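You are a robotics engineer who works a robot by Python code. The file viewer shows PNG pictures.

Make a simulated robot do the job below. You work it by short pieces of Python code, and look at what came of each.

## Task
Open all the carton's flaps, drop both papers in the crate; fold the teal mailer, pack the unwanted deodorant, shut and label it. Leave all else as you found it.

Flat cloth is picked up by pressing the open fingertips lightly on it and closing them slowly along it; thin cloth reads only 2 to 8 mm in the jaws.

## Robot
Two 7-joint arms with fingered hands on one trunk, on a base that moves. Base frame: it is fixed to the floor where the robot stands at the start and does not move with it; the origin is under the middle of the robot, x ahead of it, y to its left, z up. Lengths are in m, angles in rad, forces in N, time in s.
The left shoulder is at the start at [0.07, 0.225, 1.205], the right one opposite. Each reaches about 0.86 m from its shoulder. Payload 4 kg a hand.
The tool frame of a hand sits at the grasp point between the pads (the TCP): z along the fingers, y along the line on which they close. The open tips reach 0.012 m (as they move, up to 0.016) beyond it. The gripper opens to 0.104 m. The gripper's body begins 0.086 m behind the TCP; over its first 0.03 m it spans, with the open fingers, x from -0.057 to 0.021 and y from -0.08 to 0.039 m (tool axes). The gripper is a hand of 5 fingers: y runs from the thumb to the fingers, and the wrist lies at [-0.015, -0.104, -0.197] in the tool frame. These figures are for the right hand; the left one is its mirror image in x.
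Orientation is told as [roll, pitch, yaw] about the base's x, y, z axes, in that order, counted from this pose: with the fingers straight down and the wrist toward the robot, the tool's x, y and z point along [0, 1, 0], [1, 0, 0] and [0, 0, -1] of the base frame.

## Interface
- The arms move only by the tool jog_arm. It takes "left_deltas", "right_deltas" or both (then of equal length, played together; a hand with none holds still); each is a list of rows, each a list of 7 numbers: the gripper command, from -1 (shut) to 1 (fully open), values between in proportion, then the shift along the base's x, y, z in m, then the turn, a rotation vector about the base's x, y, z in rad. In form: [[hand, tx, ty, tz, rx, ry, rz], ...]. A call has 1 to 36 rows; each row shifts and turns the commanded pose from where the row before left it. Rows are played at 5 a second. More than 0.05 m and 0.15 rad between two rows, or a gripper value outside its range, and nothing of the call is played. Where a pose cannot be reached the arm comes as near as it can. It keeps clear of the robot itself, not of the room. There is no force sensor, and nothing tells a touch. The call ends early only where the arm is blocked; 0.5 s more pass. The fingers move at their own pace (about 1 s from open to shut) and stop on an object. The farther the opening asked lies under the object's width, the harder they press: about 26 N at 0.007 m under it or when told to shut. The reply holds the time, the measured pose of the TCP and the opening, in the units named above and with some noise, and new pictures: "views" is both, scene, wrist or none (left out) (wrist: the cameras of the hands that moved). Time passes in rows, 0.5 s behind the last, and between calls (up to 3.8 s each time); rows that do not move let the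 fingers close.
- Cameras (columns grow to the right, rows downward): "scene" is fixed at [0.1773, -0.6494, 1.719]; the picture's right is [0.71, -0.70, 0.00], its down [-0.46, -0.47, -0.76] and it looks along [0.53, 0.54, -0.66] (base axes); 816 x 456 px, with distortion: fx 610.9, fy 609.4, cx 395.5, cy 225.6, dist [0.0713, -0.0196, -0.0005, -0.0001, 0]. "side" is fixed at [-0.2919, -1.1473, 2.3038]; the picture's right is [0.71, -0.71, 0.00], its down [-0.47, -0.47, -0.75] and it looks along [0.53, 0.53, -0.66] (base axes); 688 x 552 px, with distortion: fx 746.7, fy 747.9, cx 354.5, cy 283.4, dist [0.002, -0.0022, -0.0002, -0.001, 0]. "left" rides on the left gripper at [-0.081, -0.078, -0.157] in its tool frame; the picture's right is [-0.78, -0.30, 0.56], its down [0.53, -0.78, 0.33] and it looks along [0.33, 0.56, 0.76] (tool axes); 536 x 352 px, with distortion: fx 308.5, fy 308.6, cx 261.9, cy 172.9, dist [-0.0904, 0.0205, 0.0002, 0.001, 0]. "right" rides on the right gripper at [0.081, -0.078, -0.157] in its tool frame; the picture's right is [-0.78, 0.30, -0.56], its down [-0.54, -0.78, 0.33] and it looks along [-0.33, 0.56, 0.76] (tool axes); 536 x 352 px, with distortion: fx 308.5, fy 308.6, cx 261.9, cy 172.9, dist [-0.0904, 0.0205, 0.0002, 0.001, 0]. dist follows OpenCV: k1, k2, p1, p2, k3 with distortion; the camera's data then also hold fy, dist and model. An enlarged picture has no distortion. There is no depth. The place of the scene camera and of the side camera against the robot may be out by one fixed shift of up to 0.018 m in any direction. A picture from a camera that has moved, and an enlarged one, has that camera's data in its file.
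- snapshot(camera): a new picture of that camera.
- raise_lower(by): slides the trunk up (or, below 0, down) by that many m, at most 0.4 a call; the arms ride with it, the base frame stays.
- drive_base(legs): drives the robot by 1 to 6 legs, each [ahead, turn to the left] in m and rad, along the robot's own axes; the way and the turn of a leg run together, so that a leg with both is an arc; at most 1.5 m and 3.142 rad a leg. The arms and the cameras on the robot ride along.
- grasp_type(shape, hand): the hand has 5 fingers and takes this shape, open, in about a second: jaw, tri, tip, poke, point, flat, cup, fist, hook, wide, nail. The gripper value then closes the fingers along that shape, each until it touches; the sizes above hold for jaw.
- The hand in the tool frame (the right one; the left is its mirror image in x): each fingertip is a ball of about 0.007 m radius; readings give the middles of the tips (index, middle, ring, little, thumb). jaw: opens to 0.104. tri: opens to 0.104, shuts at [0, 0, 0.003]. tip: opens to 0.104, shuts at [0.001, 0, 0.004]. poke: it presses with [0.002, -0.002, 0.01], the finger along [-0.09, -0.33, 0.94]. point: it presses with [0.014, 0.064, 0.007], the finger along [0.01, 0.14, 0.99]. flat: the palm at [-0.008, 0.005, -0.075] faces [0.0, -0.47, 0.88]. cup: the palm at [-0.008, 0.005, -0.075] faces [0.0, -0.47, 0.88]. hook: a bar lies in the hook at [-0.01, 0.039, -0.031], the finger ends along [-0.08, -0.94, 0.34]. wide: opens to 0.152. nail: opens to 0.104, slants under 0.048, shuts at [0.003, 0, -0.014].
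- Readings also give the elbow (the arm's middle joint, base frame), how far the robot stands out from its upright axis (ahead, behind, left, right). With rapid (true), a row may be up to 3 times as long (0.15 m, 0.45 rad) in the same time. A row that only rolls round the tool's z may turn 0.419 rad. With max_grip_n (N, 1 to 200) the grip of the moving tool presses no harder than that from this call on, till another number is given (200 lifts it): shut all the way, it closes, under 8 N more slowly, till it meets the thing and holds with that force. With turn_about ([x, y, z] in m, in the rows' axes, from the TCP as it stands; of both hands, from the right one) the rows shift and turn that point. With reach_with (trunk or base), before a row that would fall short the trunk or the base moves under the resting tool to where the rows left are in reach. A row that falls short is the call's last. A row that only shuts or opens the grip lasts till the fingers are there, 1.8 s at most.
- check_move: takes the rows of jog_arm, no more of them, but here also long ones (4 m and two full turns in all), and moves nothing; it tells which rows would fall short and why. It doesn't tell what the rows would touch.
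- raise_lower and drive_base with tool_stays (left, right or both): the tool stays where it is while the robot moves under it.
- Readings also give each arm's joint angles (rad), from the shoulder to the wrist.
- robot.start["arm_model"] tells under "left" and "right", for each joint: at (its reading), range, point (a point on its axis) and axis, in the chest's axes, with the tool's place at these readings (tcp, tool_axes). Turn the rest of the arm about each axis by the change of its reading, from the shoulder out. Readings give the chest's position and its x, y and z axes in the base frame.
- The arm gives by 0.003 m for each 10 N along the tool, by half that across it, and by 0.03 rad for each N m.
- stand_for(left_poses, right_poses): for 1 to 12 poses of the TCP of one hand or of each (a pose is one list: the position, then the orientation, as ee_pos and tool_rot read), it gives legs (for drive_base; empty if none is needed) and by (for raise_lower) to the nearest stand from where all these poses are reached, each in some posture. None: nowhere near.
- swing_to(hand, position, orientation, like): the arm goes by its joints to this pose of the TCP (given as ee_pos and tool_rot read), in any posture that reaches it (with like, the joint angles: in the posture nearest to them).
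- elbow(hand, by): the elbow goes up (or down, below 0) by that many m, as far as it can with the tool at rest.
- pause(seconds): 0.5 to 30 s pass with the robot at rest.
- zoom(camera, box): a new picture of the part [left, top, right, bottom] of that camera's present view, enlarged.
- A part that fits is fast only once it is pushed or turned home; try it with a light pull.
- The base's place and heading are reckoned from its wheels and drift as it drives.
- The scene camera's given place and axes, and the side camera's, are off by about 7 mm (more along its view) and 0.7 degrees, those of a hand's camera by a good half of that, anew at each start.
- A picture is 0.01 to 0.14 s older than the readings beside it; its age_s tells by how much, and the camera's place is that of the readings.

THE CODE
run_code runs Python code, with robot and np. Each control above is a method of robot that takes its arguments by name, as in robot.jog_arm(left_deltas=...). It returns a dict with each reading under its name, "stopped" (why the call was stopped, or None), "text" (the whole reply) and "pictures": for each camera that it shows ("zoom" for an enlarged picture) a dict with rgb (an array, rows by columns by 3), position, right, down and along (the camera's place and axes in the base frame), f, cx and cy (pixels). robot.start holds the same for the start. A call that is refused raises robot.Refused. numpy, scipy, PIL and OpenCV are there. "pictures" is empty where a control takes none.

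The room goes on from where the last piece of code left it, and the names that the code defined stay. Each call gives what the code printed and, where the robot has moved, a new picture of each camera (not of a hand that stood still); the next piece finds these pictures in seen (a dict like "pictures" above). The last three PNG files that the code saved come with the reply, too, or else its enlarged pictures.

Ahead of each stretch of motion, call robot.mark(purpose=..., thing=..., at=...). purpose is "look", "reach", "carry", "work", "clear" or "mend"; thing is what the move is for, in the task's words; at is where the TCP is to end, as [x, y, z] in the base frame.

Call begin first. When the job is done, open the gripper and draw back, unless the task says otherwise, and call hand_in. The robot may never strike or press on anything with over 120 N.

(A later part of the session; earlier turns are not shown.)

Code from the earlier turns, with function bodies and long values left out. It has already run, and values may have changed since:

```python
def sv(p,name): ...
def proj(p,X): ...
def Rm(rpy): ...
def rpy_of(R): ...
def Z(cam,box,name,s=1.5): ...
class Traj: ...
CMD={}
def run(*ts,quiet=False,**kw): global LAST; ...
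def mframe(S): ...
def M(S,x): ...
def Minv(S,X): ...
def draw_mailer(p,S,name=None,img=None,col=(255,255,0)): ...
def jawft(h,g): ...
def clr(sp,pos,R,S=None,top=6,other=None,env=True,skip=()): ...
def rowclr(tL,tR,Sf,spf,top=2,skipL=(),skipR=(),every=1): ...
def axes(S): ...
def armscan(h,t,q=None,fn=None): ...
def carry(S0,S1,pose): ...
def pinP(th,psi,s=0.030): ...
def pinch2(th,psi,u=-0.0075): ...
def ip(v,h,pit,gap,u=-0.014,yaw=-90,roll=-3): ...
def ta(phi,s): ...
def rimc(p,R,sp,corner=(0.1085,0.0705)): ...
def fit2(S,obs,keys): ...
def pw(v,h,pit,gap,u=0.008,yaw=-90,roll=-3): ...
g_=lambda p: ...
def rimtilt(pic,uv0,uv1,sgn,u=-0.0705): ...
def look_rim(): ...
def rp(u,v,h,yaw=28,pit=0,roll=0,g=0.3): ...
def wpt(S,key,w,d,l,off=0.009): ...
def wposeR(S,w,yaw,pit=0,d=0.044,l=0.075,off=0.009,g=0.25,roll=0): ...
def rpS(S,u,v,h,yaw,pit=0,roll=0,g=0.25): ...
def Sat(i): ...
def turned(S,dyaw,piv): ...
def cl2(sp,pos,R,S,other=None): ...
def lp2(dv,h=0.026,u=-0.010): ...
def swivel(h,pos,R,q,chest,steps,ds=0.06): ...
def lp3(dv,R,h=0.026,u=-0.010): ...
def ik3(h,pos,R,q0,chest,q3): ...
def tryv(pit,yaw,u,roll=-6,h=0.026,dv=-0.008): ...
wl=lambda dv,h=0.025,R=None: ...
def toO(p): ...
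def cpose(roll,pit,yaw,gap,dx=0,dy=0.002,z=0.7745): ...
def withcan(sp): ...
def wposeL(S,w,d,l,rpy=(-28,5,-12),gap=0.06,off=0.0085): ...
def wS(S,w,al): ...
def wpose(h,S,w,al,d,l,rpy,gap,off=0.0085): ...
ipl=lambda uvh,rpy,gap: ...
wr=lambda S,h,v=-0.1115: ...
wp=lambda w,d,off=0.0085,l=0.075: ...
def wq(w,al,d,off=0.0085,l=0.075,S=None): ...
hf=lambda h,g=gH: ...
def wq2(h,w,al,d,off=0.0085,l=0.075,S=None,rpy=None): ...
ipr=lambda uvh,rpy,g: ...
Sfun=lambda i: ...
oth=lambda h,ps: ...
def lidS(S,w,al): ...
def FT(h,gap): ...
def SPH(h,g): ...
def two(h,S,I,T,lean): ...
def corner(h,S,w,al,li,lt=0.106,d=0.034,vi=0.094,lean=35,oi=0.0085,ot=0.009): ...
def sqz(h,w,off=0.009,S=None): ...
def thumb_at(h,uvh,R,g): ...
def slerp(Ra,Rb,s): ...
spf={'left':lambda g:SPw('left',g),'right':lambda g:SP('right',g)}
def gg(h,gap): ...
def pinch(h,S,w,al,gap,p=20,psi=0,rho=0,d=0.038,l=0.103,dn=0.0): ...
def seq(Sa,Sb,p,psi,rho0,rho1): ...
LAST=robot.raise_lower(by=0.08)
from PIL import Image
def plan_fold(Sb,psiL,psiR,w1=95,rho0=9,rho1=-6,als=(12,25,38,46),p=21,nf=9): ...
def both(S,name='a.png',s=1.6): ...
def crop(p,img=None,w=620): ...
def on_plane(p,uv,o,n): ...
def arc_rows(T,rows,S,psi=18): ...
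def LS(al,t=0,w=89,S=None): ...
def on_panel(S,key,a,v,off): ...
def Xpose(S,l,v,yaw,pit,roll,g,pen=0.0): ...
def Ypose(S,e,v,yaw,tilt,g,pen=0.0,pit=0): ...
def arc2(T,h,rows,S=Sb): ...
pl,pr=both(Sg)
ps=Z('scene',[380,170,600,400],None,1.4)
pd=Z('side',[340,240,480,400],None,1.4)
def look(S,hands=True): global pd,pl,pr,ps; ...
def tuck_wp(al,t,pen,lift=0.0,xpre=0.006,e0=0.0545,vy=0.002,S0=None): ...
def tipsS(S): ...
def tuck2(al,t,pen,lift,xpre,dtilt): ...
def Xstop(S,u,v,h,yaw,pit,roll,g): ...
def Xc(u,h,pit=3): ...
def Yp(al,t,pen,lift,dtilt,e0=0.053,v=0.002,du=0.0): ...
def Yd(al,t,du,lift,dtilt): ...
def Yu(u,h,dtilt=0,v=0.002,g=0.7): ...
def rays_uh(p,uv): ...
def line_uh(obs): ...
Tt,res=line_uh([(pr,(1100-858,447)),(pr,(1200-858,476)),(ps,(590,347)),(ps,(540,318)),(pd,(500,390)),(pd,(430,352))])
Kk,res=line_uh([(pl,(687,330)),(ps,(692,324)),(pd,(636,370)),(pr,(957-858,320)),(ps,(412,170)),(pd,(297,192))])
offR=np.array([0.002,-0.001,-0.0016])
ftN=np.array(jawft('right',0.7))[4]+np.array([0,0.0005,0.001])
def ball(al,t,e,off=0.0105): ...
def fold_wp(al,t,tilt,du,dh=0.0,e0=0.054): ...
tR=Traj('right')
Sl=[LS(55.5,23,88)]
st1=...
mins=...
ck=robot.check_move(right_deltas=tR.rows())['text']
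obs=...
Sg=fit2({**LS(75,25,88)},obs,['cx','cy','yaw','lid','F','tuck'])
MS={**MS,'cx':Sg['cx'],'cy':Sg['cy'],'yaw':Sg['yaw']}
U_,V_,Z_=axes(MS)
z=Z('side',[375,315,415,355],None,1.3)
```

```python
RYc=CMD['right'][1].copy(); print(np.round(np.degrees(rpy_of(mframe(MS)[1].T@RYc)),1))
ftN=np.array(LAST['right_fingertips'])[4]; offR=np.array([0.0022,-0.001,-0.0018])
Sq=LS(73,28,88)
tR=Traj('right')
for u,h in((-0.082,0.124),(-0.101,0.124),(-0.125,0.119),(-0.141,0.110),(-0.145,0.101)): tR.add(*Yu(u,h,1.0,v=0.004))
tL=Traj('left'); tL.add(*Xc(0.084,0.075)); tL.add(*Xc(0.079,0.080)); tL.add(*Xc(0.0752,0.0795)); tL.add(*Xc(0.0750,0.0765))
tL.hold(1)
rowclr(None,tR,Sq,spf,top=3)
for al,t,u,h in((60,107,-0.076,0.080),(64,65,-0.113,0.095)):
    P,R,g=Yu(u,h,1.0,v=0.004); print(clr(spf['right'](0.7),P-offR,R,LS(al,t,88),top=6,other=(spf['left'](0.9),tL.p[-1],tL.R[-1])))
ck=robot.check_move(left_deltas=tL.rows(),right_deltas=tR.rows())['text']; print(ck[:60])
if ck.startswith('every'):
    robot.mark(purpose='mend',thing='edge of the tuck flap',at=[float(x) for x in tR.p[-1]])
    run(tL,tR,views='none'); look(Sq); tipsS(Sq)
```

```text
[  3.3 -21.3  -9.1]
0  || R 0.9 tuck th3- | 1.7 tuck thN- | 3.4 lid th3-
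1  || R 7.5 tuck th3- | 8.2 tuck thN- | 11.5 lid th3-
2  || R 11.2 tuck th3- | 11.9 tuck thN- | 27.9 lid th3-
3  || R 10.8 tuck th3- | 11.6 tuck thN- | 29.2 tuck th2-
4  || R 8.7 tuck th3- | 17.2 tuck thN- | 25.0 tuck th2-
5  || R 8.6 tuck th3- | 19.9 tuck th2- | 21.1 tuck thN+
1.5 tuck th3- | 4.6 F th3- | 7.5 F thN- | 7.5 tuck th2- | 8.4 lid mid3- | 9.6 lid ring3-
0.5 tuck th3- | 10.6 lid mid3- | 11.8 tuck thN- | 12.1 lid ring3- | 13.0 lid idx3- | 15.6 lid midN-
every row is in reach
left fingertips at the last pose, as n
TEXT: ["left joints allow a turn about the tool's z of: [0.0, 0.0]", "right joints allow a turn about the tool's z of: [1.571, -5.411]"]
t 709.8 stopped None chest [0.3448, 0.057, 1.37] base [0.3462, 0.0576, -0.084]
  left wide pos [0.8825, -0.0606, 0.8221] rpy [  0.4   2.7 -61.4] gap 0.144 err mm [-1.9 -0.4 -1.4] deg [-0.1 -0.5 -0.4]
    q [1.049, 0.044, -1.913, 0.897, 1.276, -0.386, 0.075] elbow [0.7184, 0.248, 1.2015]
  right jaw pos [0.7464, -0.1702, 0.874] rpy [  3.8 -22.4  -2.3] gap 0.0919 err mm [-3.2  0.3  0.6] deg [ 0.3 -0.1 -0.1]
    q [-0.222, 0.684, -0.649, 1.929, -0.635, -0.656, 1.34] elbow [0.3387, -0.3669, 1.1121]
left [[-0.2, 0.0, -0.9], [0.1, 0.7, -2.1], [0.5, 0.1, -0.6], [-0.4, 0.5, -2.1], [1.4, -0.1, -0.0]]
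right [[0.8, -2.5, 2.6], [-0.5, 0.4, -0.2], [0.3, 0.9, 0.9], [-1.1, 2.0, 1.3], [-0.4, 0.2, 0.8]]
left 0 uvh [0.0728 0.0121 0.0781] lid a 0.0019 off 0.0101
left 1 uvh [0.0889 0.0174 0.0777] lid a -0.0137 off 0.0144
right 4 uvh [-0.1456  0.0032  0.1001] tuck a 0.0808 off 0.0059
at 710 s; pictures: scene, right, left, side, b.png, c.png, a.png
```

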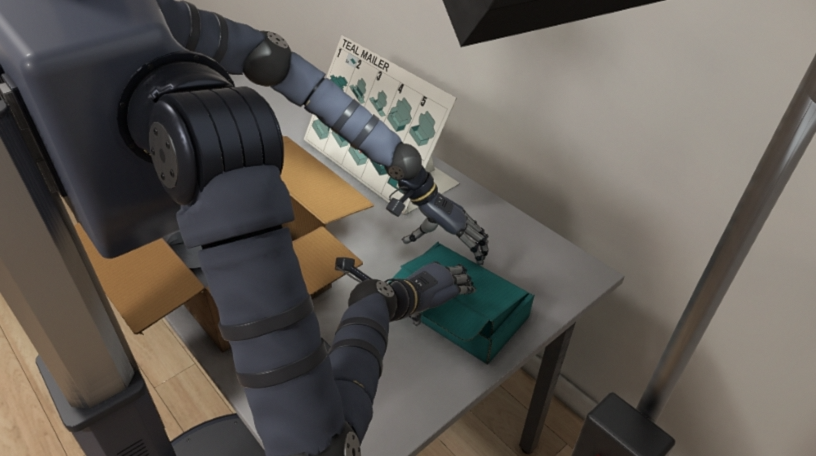

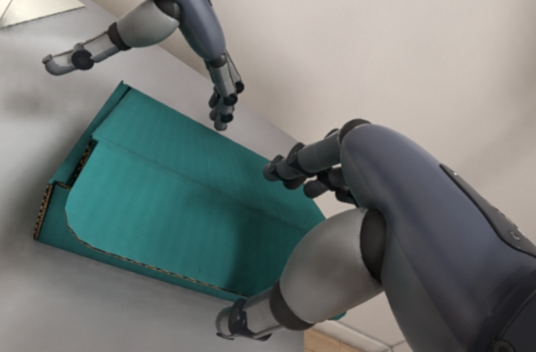

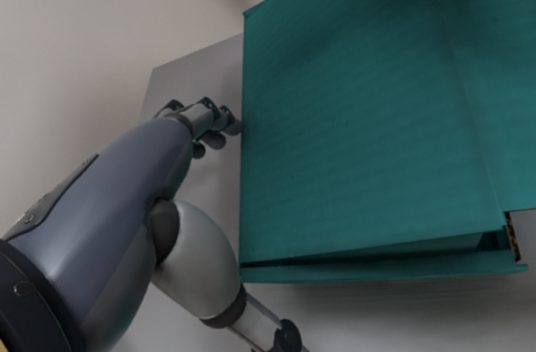

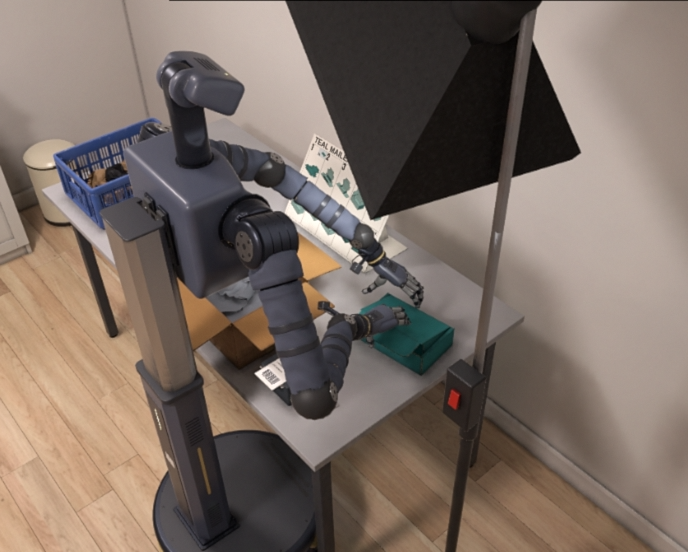

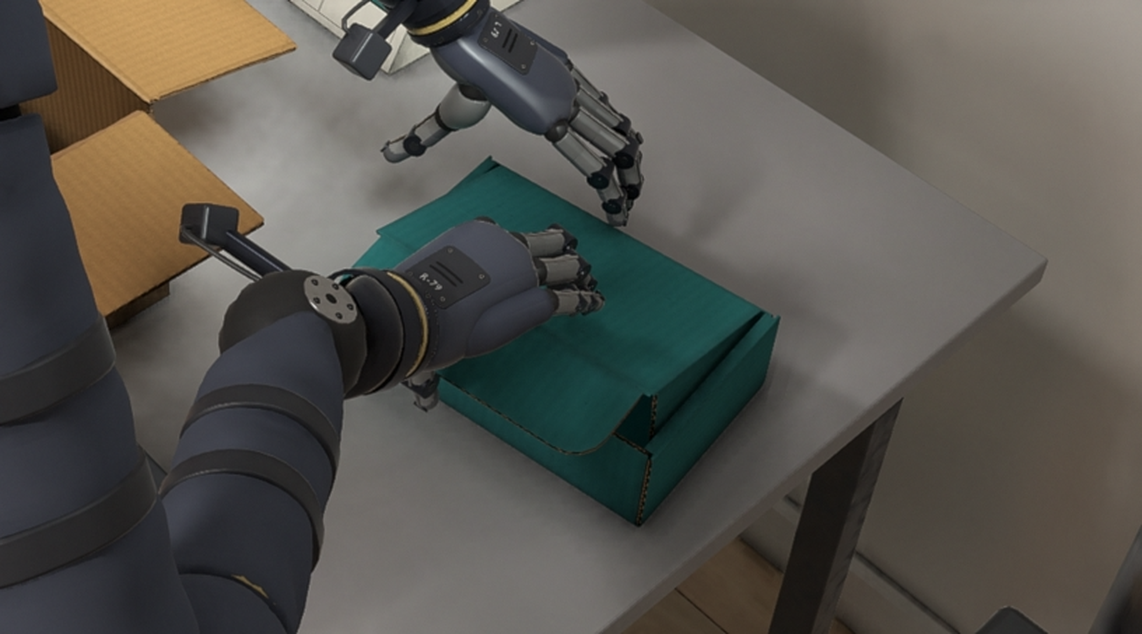

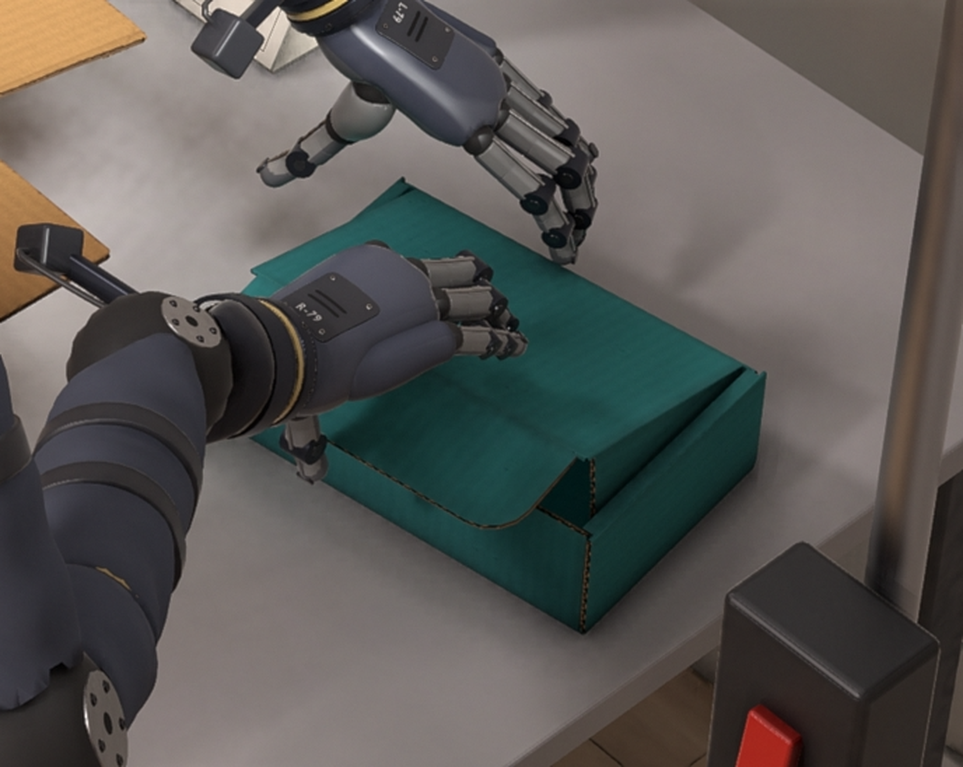

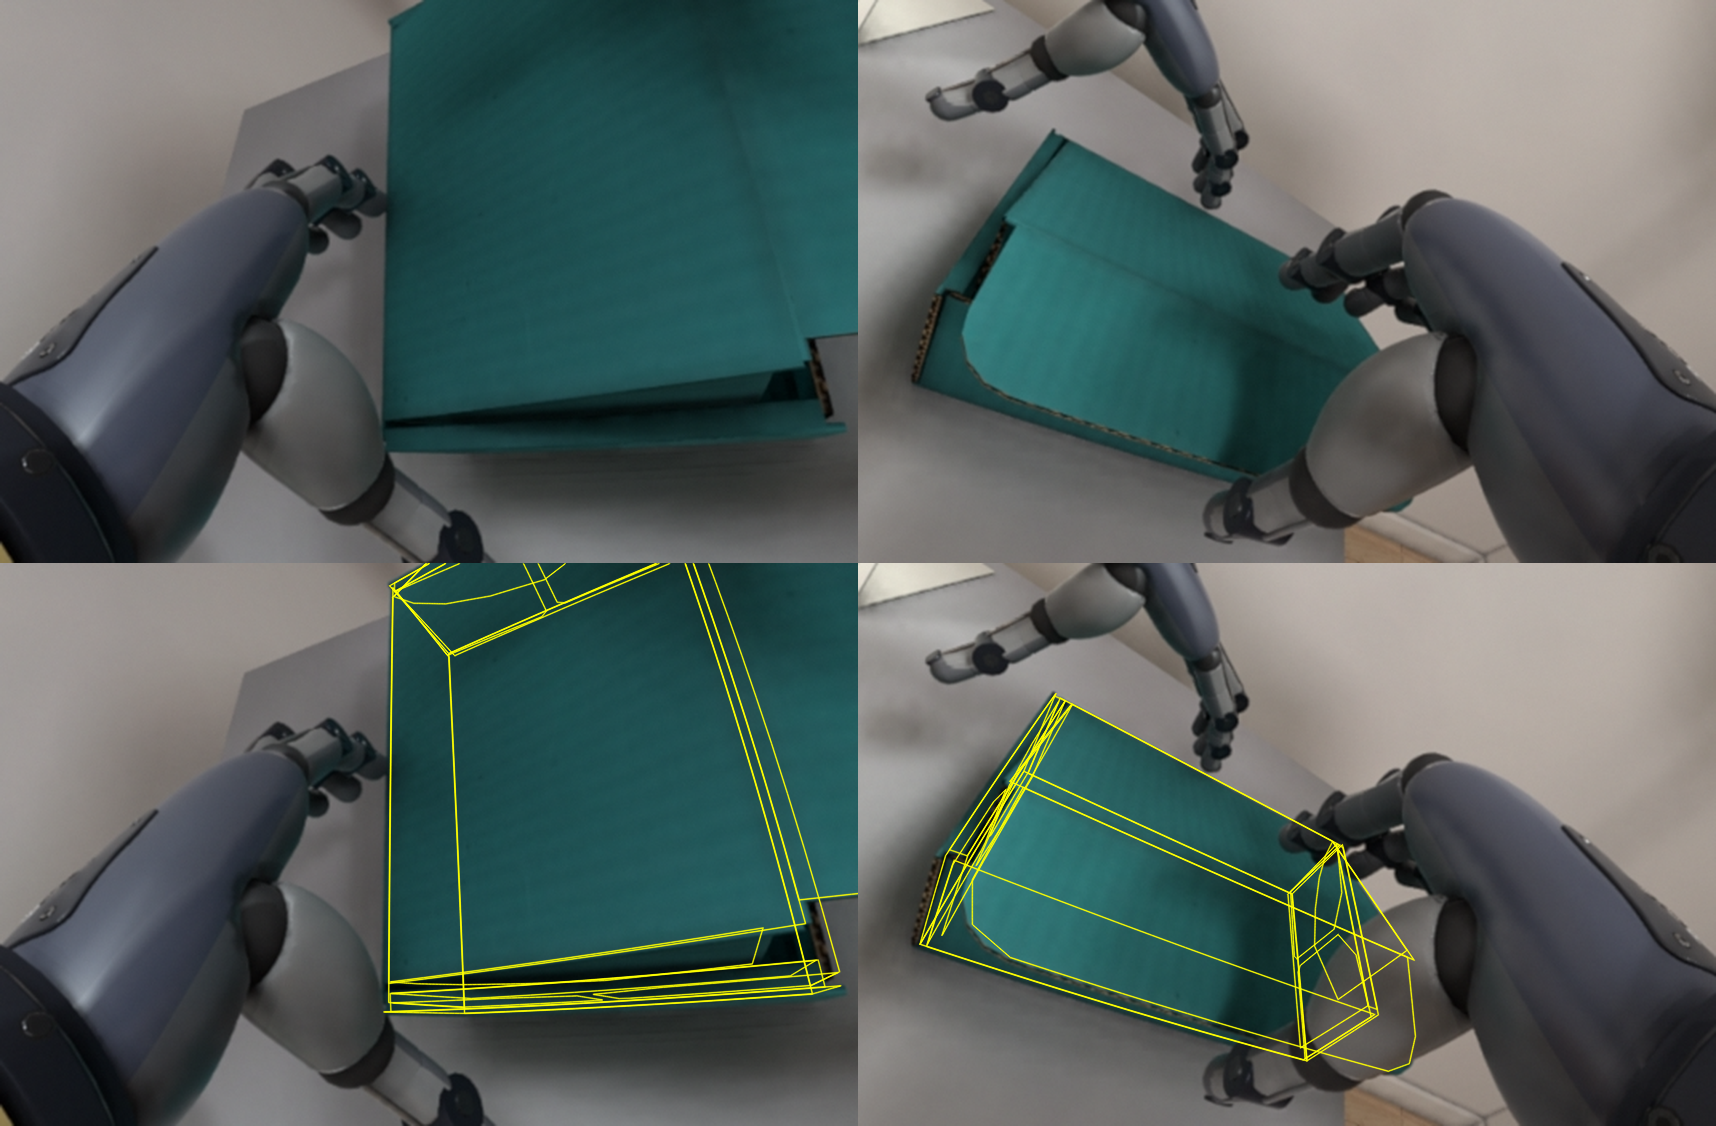

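```python
z=Z('right',[150,240,310,352],None,1.8); sv(z,'a.png')
print(line_uh([(pr,(1100-858,426)),(pr,(1220-858,464)),(ps,(520,428)),(ps,(460,390)),(pd,(440,507)),(pd,(360,461))]))
P=np.array(LAST['right_ee_pos']); R=Rm(LAST['right_tool_rot']); tb=P+R@np.array(LAST['right_fingertips'])[4]
import cv2
ims=[]
for p,sc in((z,1),(Z('side',[360,335,400,375],None,1.0),1),(Z('scene',[385,290,445,340],None,1.2),1)):
    im=p['rgb'].copy(); uv=np.array(proj(p,tb)).ravel()[:2]; rr=p['f']*0.0072/((tb-np.array(p['position']))@np.array(p['along']))
    cv2.circle(im,tuple(int(x) for x in uv),int(rr),(255,255,0),1); ims.append(im)
Image.fromarray(ims[0]).save('a.png'); Image.fromarray(ims[1]).save('b.png'); Image.fromarray(ims[2]).save('c.png')
```

```text
(array([-0.1222,  0.091 ]), array([-0.8, -0. ,  0.8,  0.7, -0.4, -0.3]))
at 710 s; pictures: a.png, b.png, c.png
```

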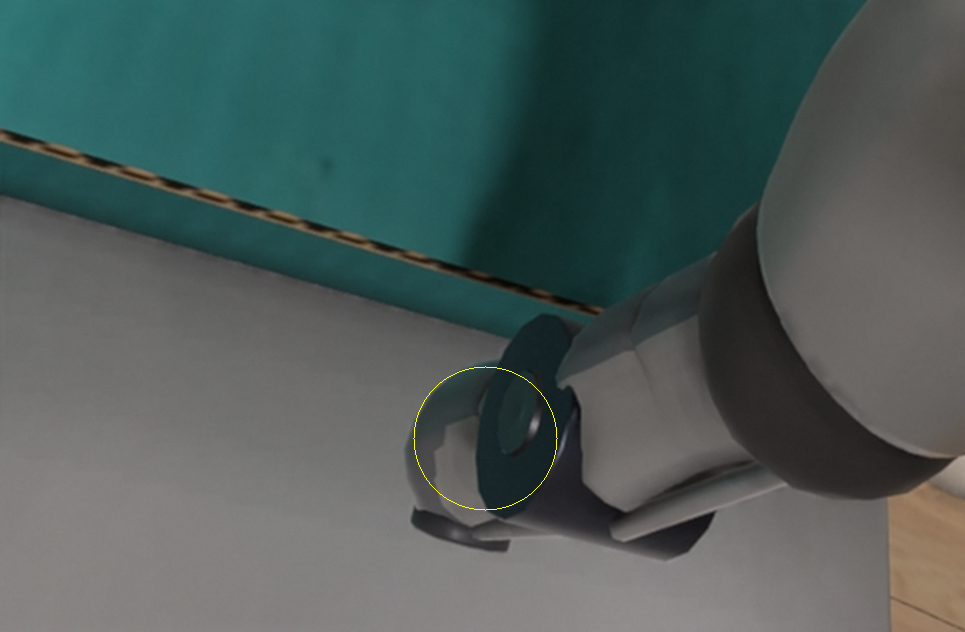

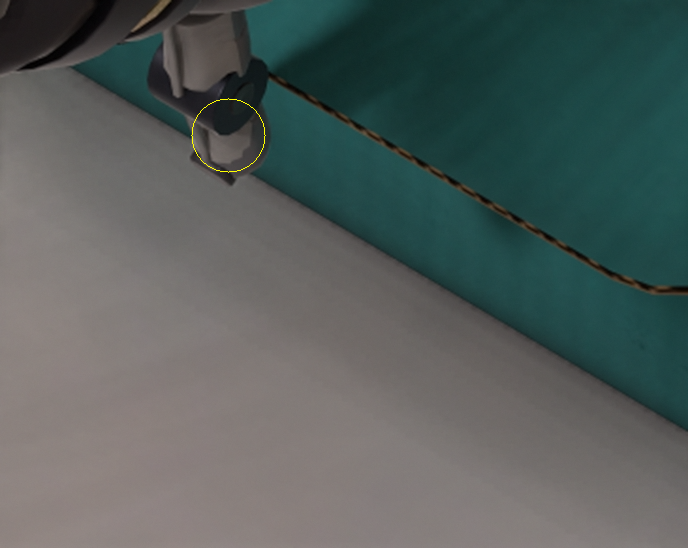

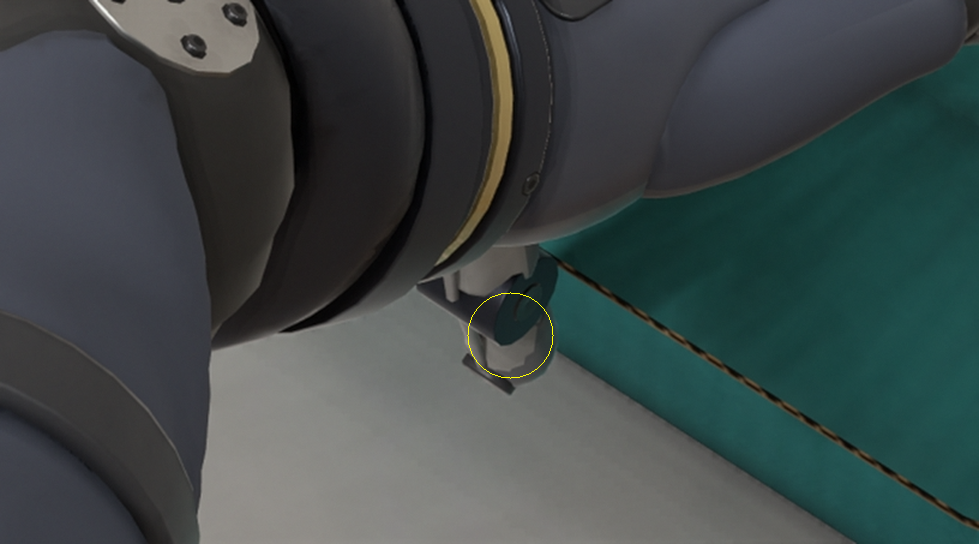

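```python
RYc=CMD['right'][1].copy(); ftN=np.array(LAST['right_fingertips'])[4]; offR=np.array([0.0028,-0.0005,-0.0010])
def Tp(al,t,L=0.0625):
    a,th=np.radians(al),np.radians(al+t); return np.array([0.0716-0.143*np.sin(a)-L*np.sin(th),0.068+0.143*np.cos(a)+L*np.cos(th)])
def edge_wp(al,t,du,dh=0.0005,dt=0):
    b=Tp(al,t); return Yu(b[0]-0.008+du,b[1]+dh,dt,v=0.005)
tL=Traj('left'); tL.add(*Xc(0.0765,0.073)); tL.add(*Xc(0.0765,0.0695))
tR=Traj('right'); tR.add(*edge_wp(73,30,-0.006,0.001)); tR.add(*edge_wp(73,30,-0.001))
for a in((71.5,33,0.003),(69,39,0.005),(65.5,50,0.006),(62.5,62,0.007)): tR.add(*edge_wp(*a))
print(np.round([Minv(MS,p-offR+R@ftN)[[0,2]] for p,R in zip(tR.p,tR.R)],4).tolist())
robot.mark(purpose='work',thing='fold the tuck flap into the mailer',at=[float(x) for x in tR.p[-1]])
run(tL,tR,views='none'); Sq=LS(62.5,62,88); look(Sq); tipsS(Sq)
```

```text
[[-0.1452, 0.1005], [-0.14, 0.0967], [-0.135, 0.0962], [-0.1295, 0.0982], [-0.1243, 0.1004], [-0.1169, 0.1009], [-0.1078, 0.0991]]
TEXT: ["left joints allow a turn about the tool's z of: [0.0, 0.0]", "right joints allow a turn about the tool's z of: [1.571, -5.411]"]
t 711.5 stopped None chest [0.3443, 0.0572, 1.37] base [0.3462, 0.0576, -0.084]
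  left wide pos [0.8873, -0.0602, 0.818] rpy [  0.3   2.2 -60.7] gap 0.1446 err mm [ 1.5 -0.2  1.5] deg [-0.6 -0.7  0.2]
    q [1.03, 0.031, -1.902, 0.852, 1.307, -0.37, 0.03] elbow [0.7129, 0.2394, 1.1974]
  right jaw pos [0.7818, -0.1636, 0.8732] rpy [  3.6 -21.9  -2.2] gap 0.0906 err mm [-4.8  0.5  1.2] deg [ 0.1  0.4 -0. ]
    q [-0.105, 0.644, -0.684, 1.859, -0.541, -0.665, 1.269] elbow [0.3673, -0.361, 1.1007]
left [[2.8, 1.2, -1.1], [0.1, 0.7, -2.1], [0.5, 0.1, -0.6], [-0.4, 0.5, -2.1], [1.4, -0.1, -0.0]]
right [[0.3, -2.1, 3.2], [-0.5, 0.4, -0.2], [0.3, 0.9, 0.9], [-1.1, 2.0, 1.3], [-1.5, -3.5, -0.1]]
left 0 uvh [0.0816 0.0122 0.0749] lid a -0.0056 off 0.0108
left 1 uvh [0.0945 0.0177 0.0743] lid a -0.0173 off 0.0162
right 4 uvh [-0.1138  0.0048  0.0992] tuck a 0.0680 off 0.0045
at 712 s; pictures: scene, right, left, side, b.png, c.png, a.png
```

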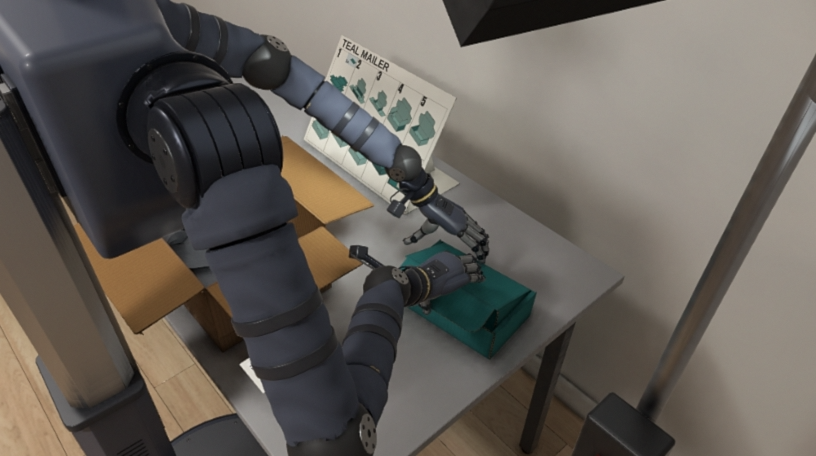

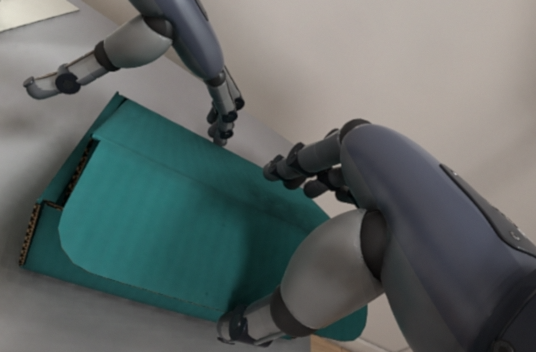

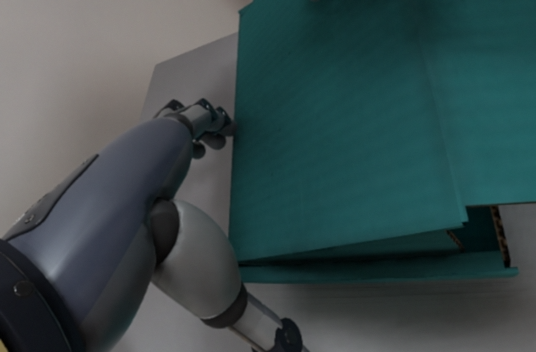

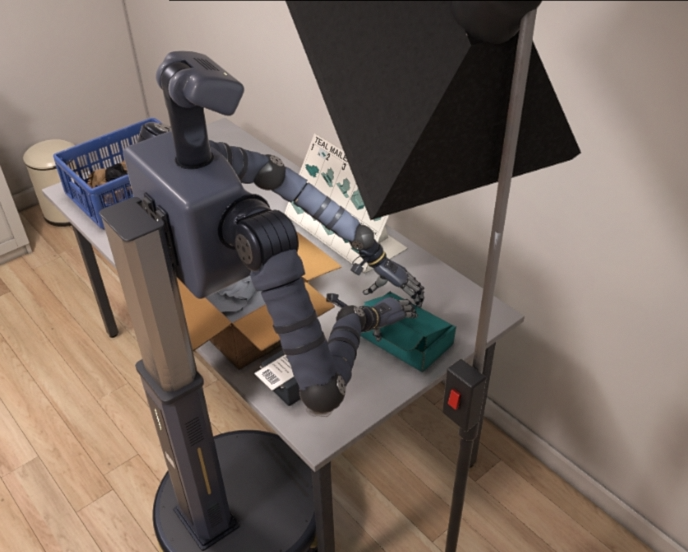

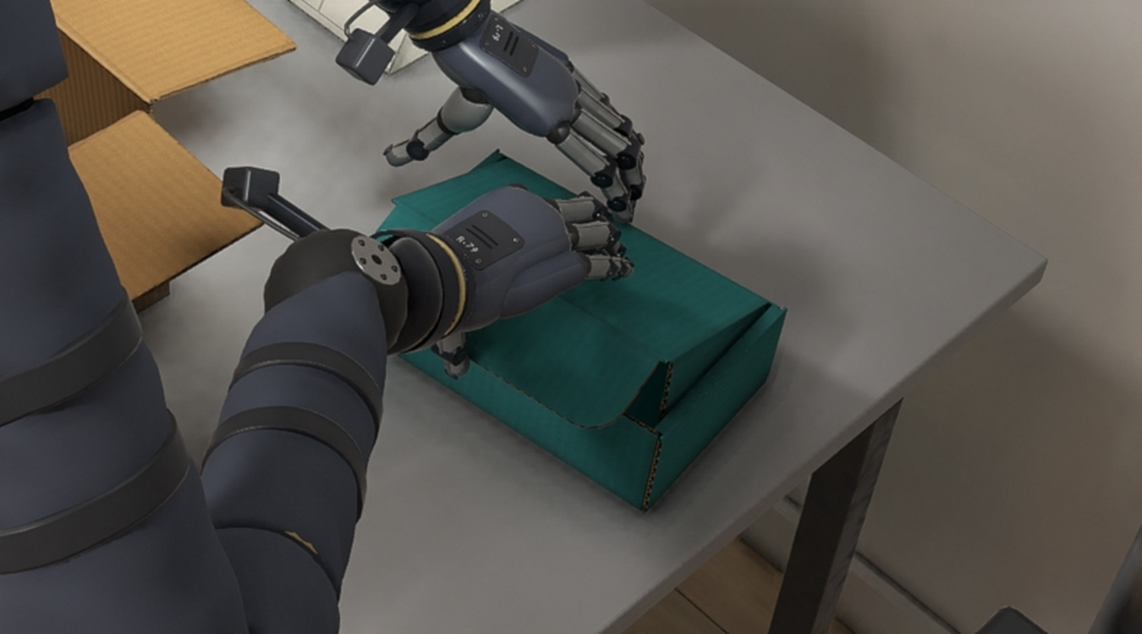

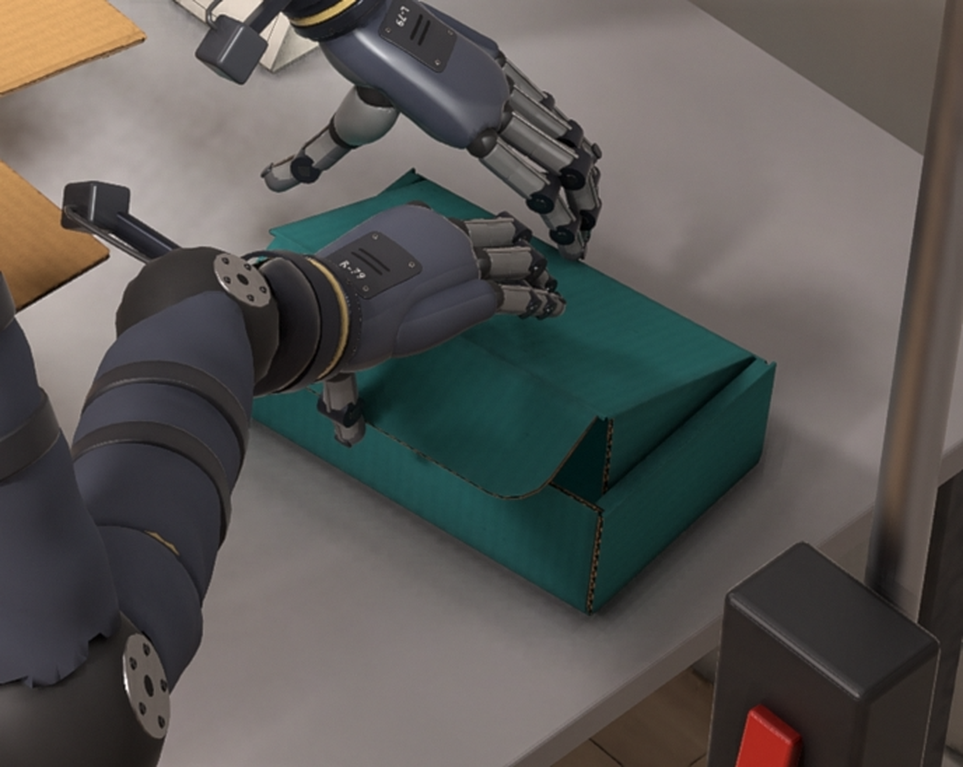

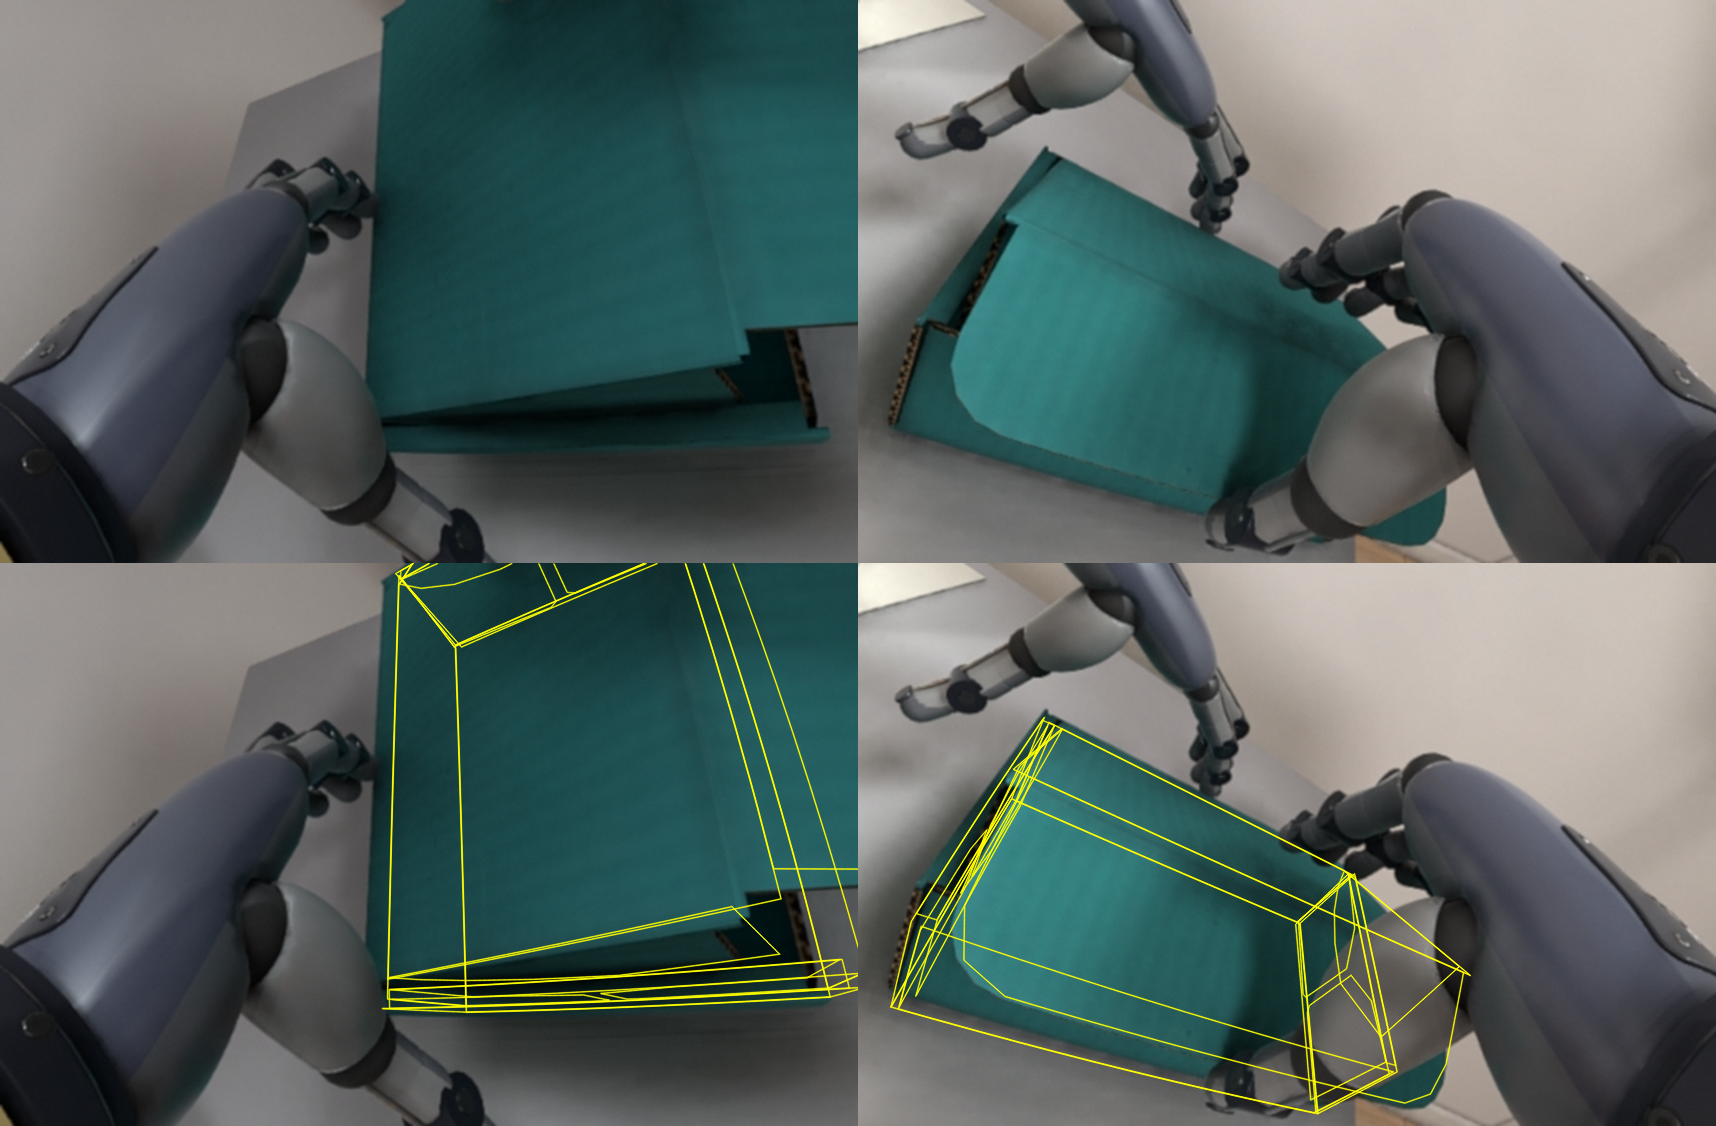

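```python
obs=[(ps,(659,435),'F',0.068,0.1125),(ps,(646,510),'R',0,-0.074),(ps,(787,310),'R',0.068,0.074),(ps,(769,376),'R',0,0.074),(ps,(499,150),'L',0.068,-0.074),
     (pd,(601,514),'F',0.068,0.1125),(pd,(591,613),'R',0,-0.074),(pd,(776,365),'R',0.068,0.074),(pd,(760,458),'R',0,0.074),(pd,(414,168),'L',0.068,-0.074),
     (ps,(666,363),'lid',0.143,-0.105),(pd,(606,418),'lid',0.143,-0.105),(ps,(392,201),'lid',0.143,0.105),(pd,(269,232),'lid',0.143,0.105),(pr,(1005-858,218),'lid',0.143,0.105),(pr,(1046-858,147),'L',0.068,-0.074),(pr,(891-858,423),'L',0,0.074),(pl,(743,360),'lid',0.143,0.105),(pl,(383,19),'R',0.068,0.074),
     (ps,(583,427),'tuck',0.062,-0.08),(pd,(497,497),'tuck',0.062,-0.08),(pr,(1003-858,436),'tuck',0.062,0.08)]
Sg=fit2({**LS(65,50,88)},obs,['cx','cy','yaw','lid','F','tuck','z','pitch','roll']); tipsS(Sg)
print([np.round(M(Sg,x),4) for x in([0.074,0,0],[-0.074,0,0])],np.round(Minv(MS,M(Sg,[0.0716,0,0.068])),4))
print('tip in box',np.round(Minv(Sg,on_panel(Sg,'tuck',0.0625,0,0)),4))
Image.fromarray(draw_mailer(pd,Sg)).save('b.png'); Image.fromarray(draw_mailer(pl,Sg)).save('c.png')
```

```text
{'cx': 0.8505, 'cy': -0.1524, 'yaw': 6.8663, 'lid': 67.4737, 'F': 90.9066, 'tuck': 48.3864, 'z': 0.7543, 'pitch': 2.9687, 'roll': -0.2021} [ 0.  1.  1.  1. -3. -3. -3.  2. -2.  1. -1. -1.  2.  1. -3. -3. -1.  0. -2.  3.  4.  0.  3.  1.  1.  1.  2.  1.  1. -1.  1. -0.  7. -1.  1. -1. -1.  0. -6.  1. -2.  2. -4. -4.]
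left 0 uvh [0.0715 0.0114 0.0758] lid a 0.0029 off 0.0073
left 1 uvh [0.0844 0.0169 0.0759] lid a -0.0092 off 0.0119
right 4 uvh [-0.1249  0.0034  0.0899] tuck a 0.0685 off 0.0043
[array([ 0.9239, -0.1435,  0.7505]), array([ 0.7771, -0.1612,  0.7581])] [0.0813 0.0008 0.0672]
tip in box [-0.1176 -0.      0.0889]
at 712 s; pictures: b.png, c.png
```

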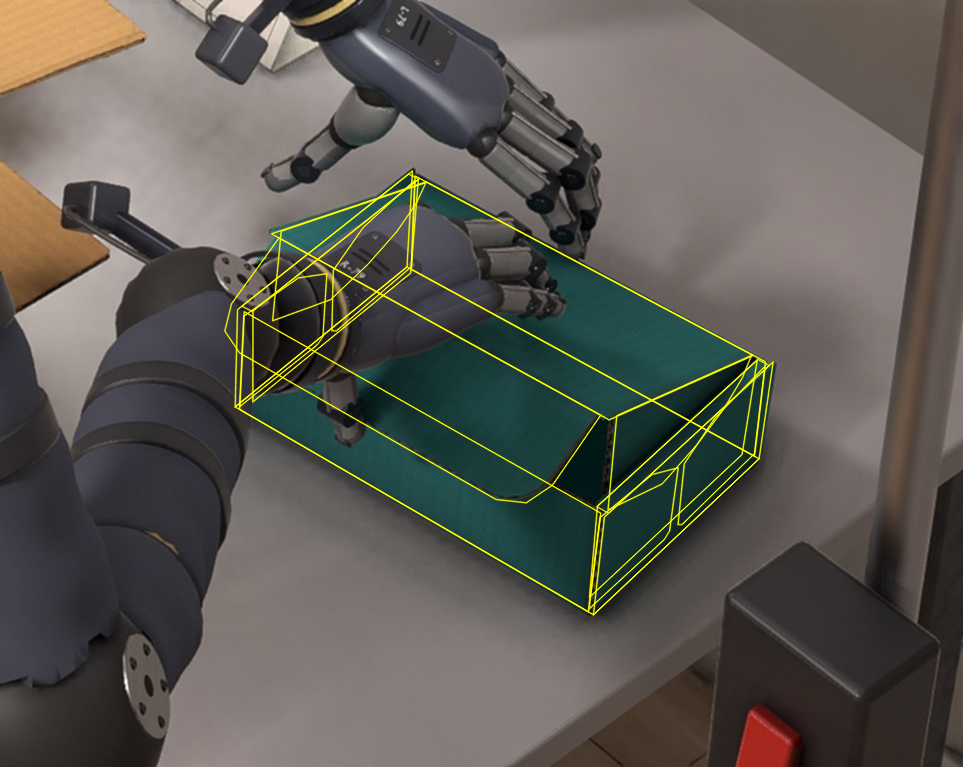

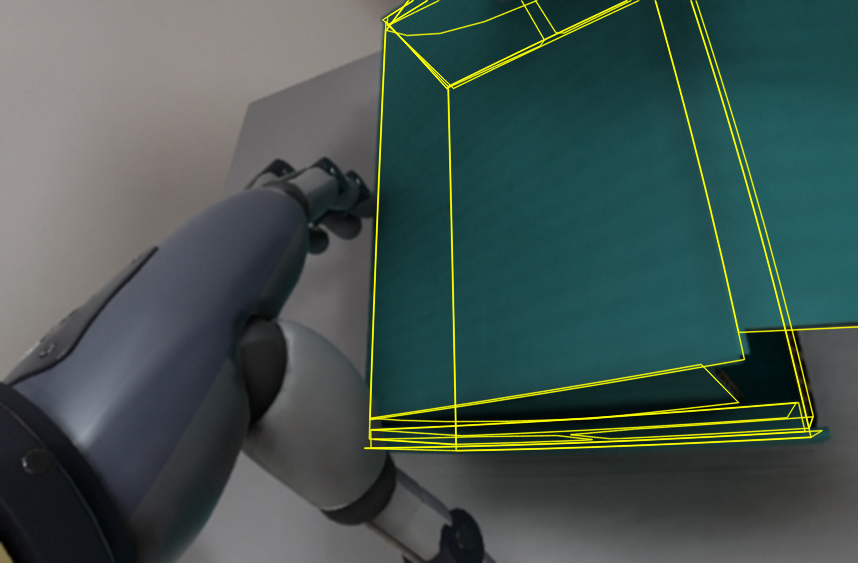

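```python
MS={**MS,'cx':MS['cx']+0.008*U_[0],'cy':MS['cy']+0.008*U_[1]}
tL=Traj('left'); P,R,g=CMD['left']
tL.add(P+np.array([0,0,-0.003])-U_*0.001,R,g); tL.add(P+np.array([0,0,-0.004])-U_*0.0025,R,g)
tR=Traj('right'); tR.hold(1)
for a in((64.5,55,0.0065),(62.5,62,0.007),(60.5,70,0.0075),(59,78,0.008)): tR.add(*edge_wp(*a,dt=1))
print(np.round([Minv(MS,p-offR+R@ftN)[[0,2]] for p,R in zip(tR.p,tR.R)],4).tolist())
print(clr(spf['right'](0.7),tR.p[-1]-offR-U_*0.002,tR.R[-1],LS(59,78,88),top=4))
run(tL,tR,views='none'); Sq=LS(59,78,88); look(Sq); tipsS(Sq)
```

```text
[[-0.1158, 0.0991], [-0.1158, 0.0991], [-0.1134, 0.0993], [-0.1078, 0.0991], [-0.1009, 0.0983], [-0.0936, 0.0964]]
-5.5 tuck th3- | 8.3 tuck thN- | 8.8 tuck th2- | 11.6 lid mid3-
TEXT: ["left joints allow a turn about the tool's z of: [0.0, 0.0]", "right joints allow a turn about the tool's z of: [1.571, -5.411]"]
t 713.1 stopped None chest [0.345, 0.0588, 1.3727] base [0.3462, 0.0576, -0.084]
  left wide pos [0.8872, -0.0616, 0.8155] rpy [  0.2   1.4 -60.4] gap 0.1453 err mm [ 3.8 -1.3  3. ] deg [-1.3 -1.   0.6]
    q [1.025, 0.035, -1.902, 0.857, 1.281, -0.351, 0.056] elbow [0.7119, 0.2462, 1.1948]
  right jaw pos [0.8056, -0.1608, 0.8707] rpy [  4.1 -23.1  -2.1] gap 0.0913 err mm [-2.6  0.7  0.6] deg [0.4 0.2 0.3]
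    q [-0.052, 0.609, -0.684, 1.796, -0.532, -0.63, 1.262] elbow [0.3857, -0.3527, 1.0935]
left [[0.2, 0.3, -1.4], [0.1, 0.7, -2.1], [0.5, 0.1, -0.6], [-0.4, 0.5, -2.1], [1.4, -0.1, -0.0]]
right [[0.3, -2.1, 3.2], [-0.5, 0.4, -0.2], [0.3, 0.9, 0.9], [-1.1, 2.0, 1.3], [1.1, 2.4, 1.6]]
left 0 uvh [0.071  0.011  0.0739] lid a 0.0036 off 0.0048
left 1 uvh [0.0866 0.0167 0.0729] lid a -0.0103 off 0.0120
right 4 uvh [-0.091   0.0062  0.0965] tuck a 0.0603 off -0.0015
at 713 s; pictures: scene, right, side, b.png, c.png, a.png
```

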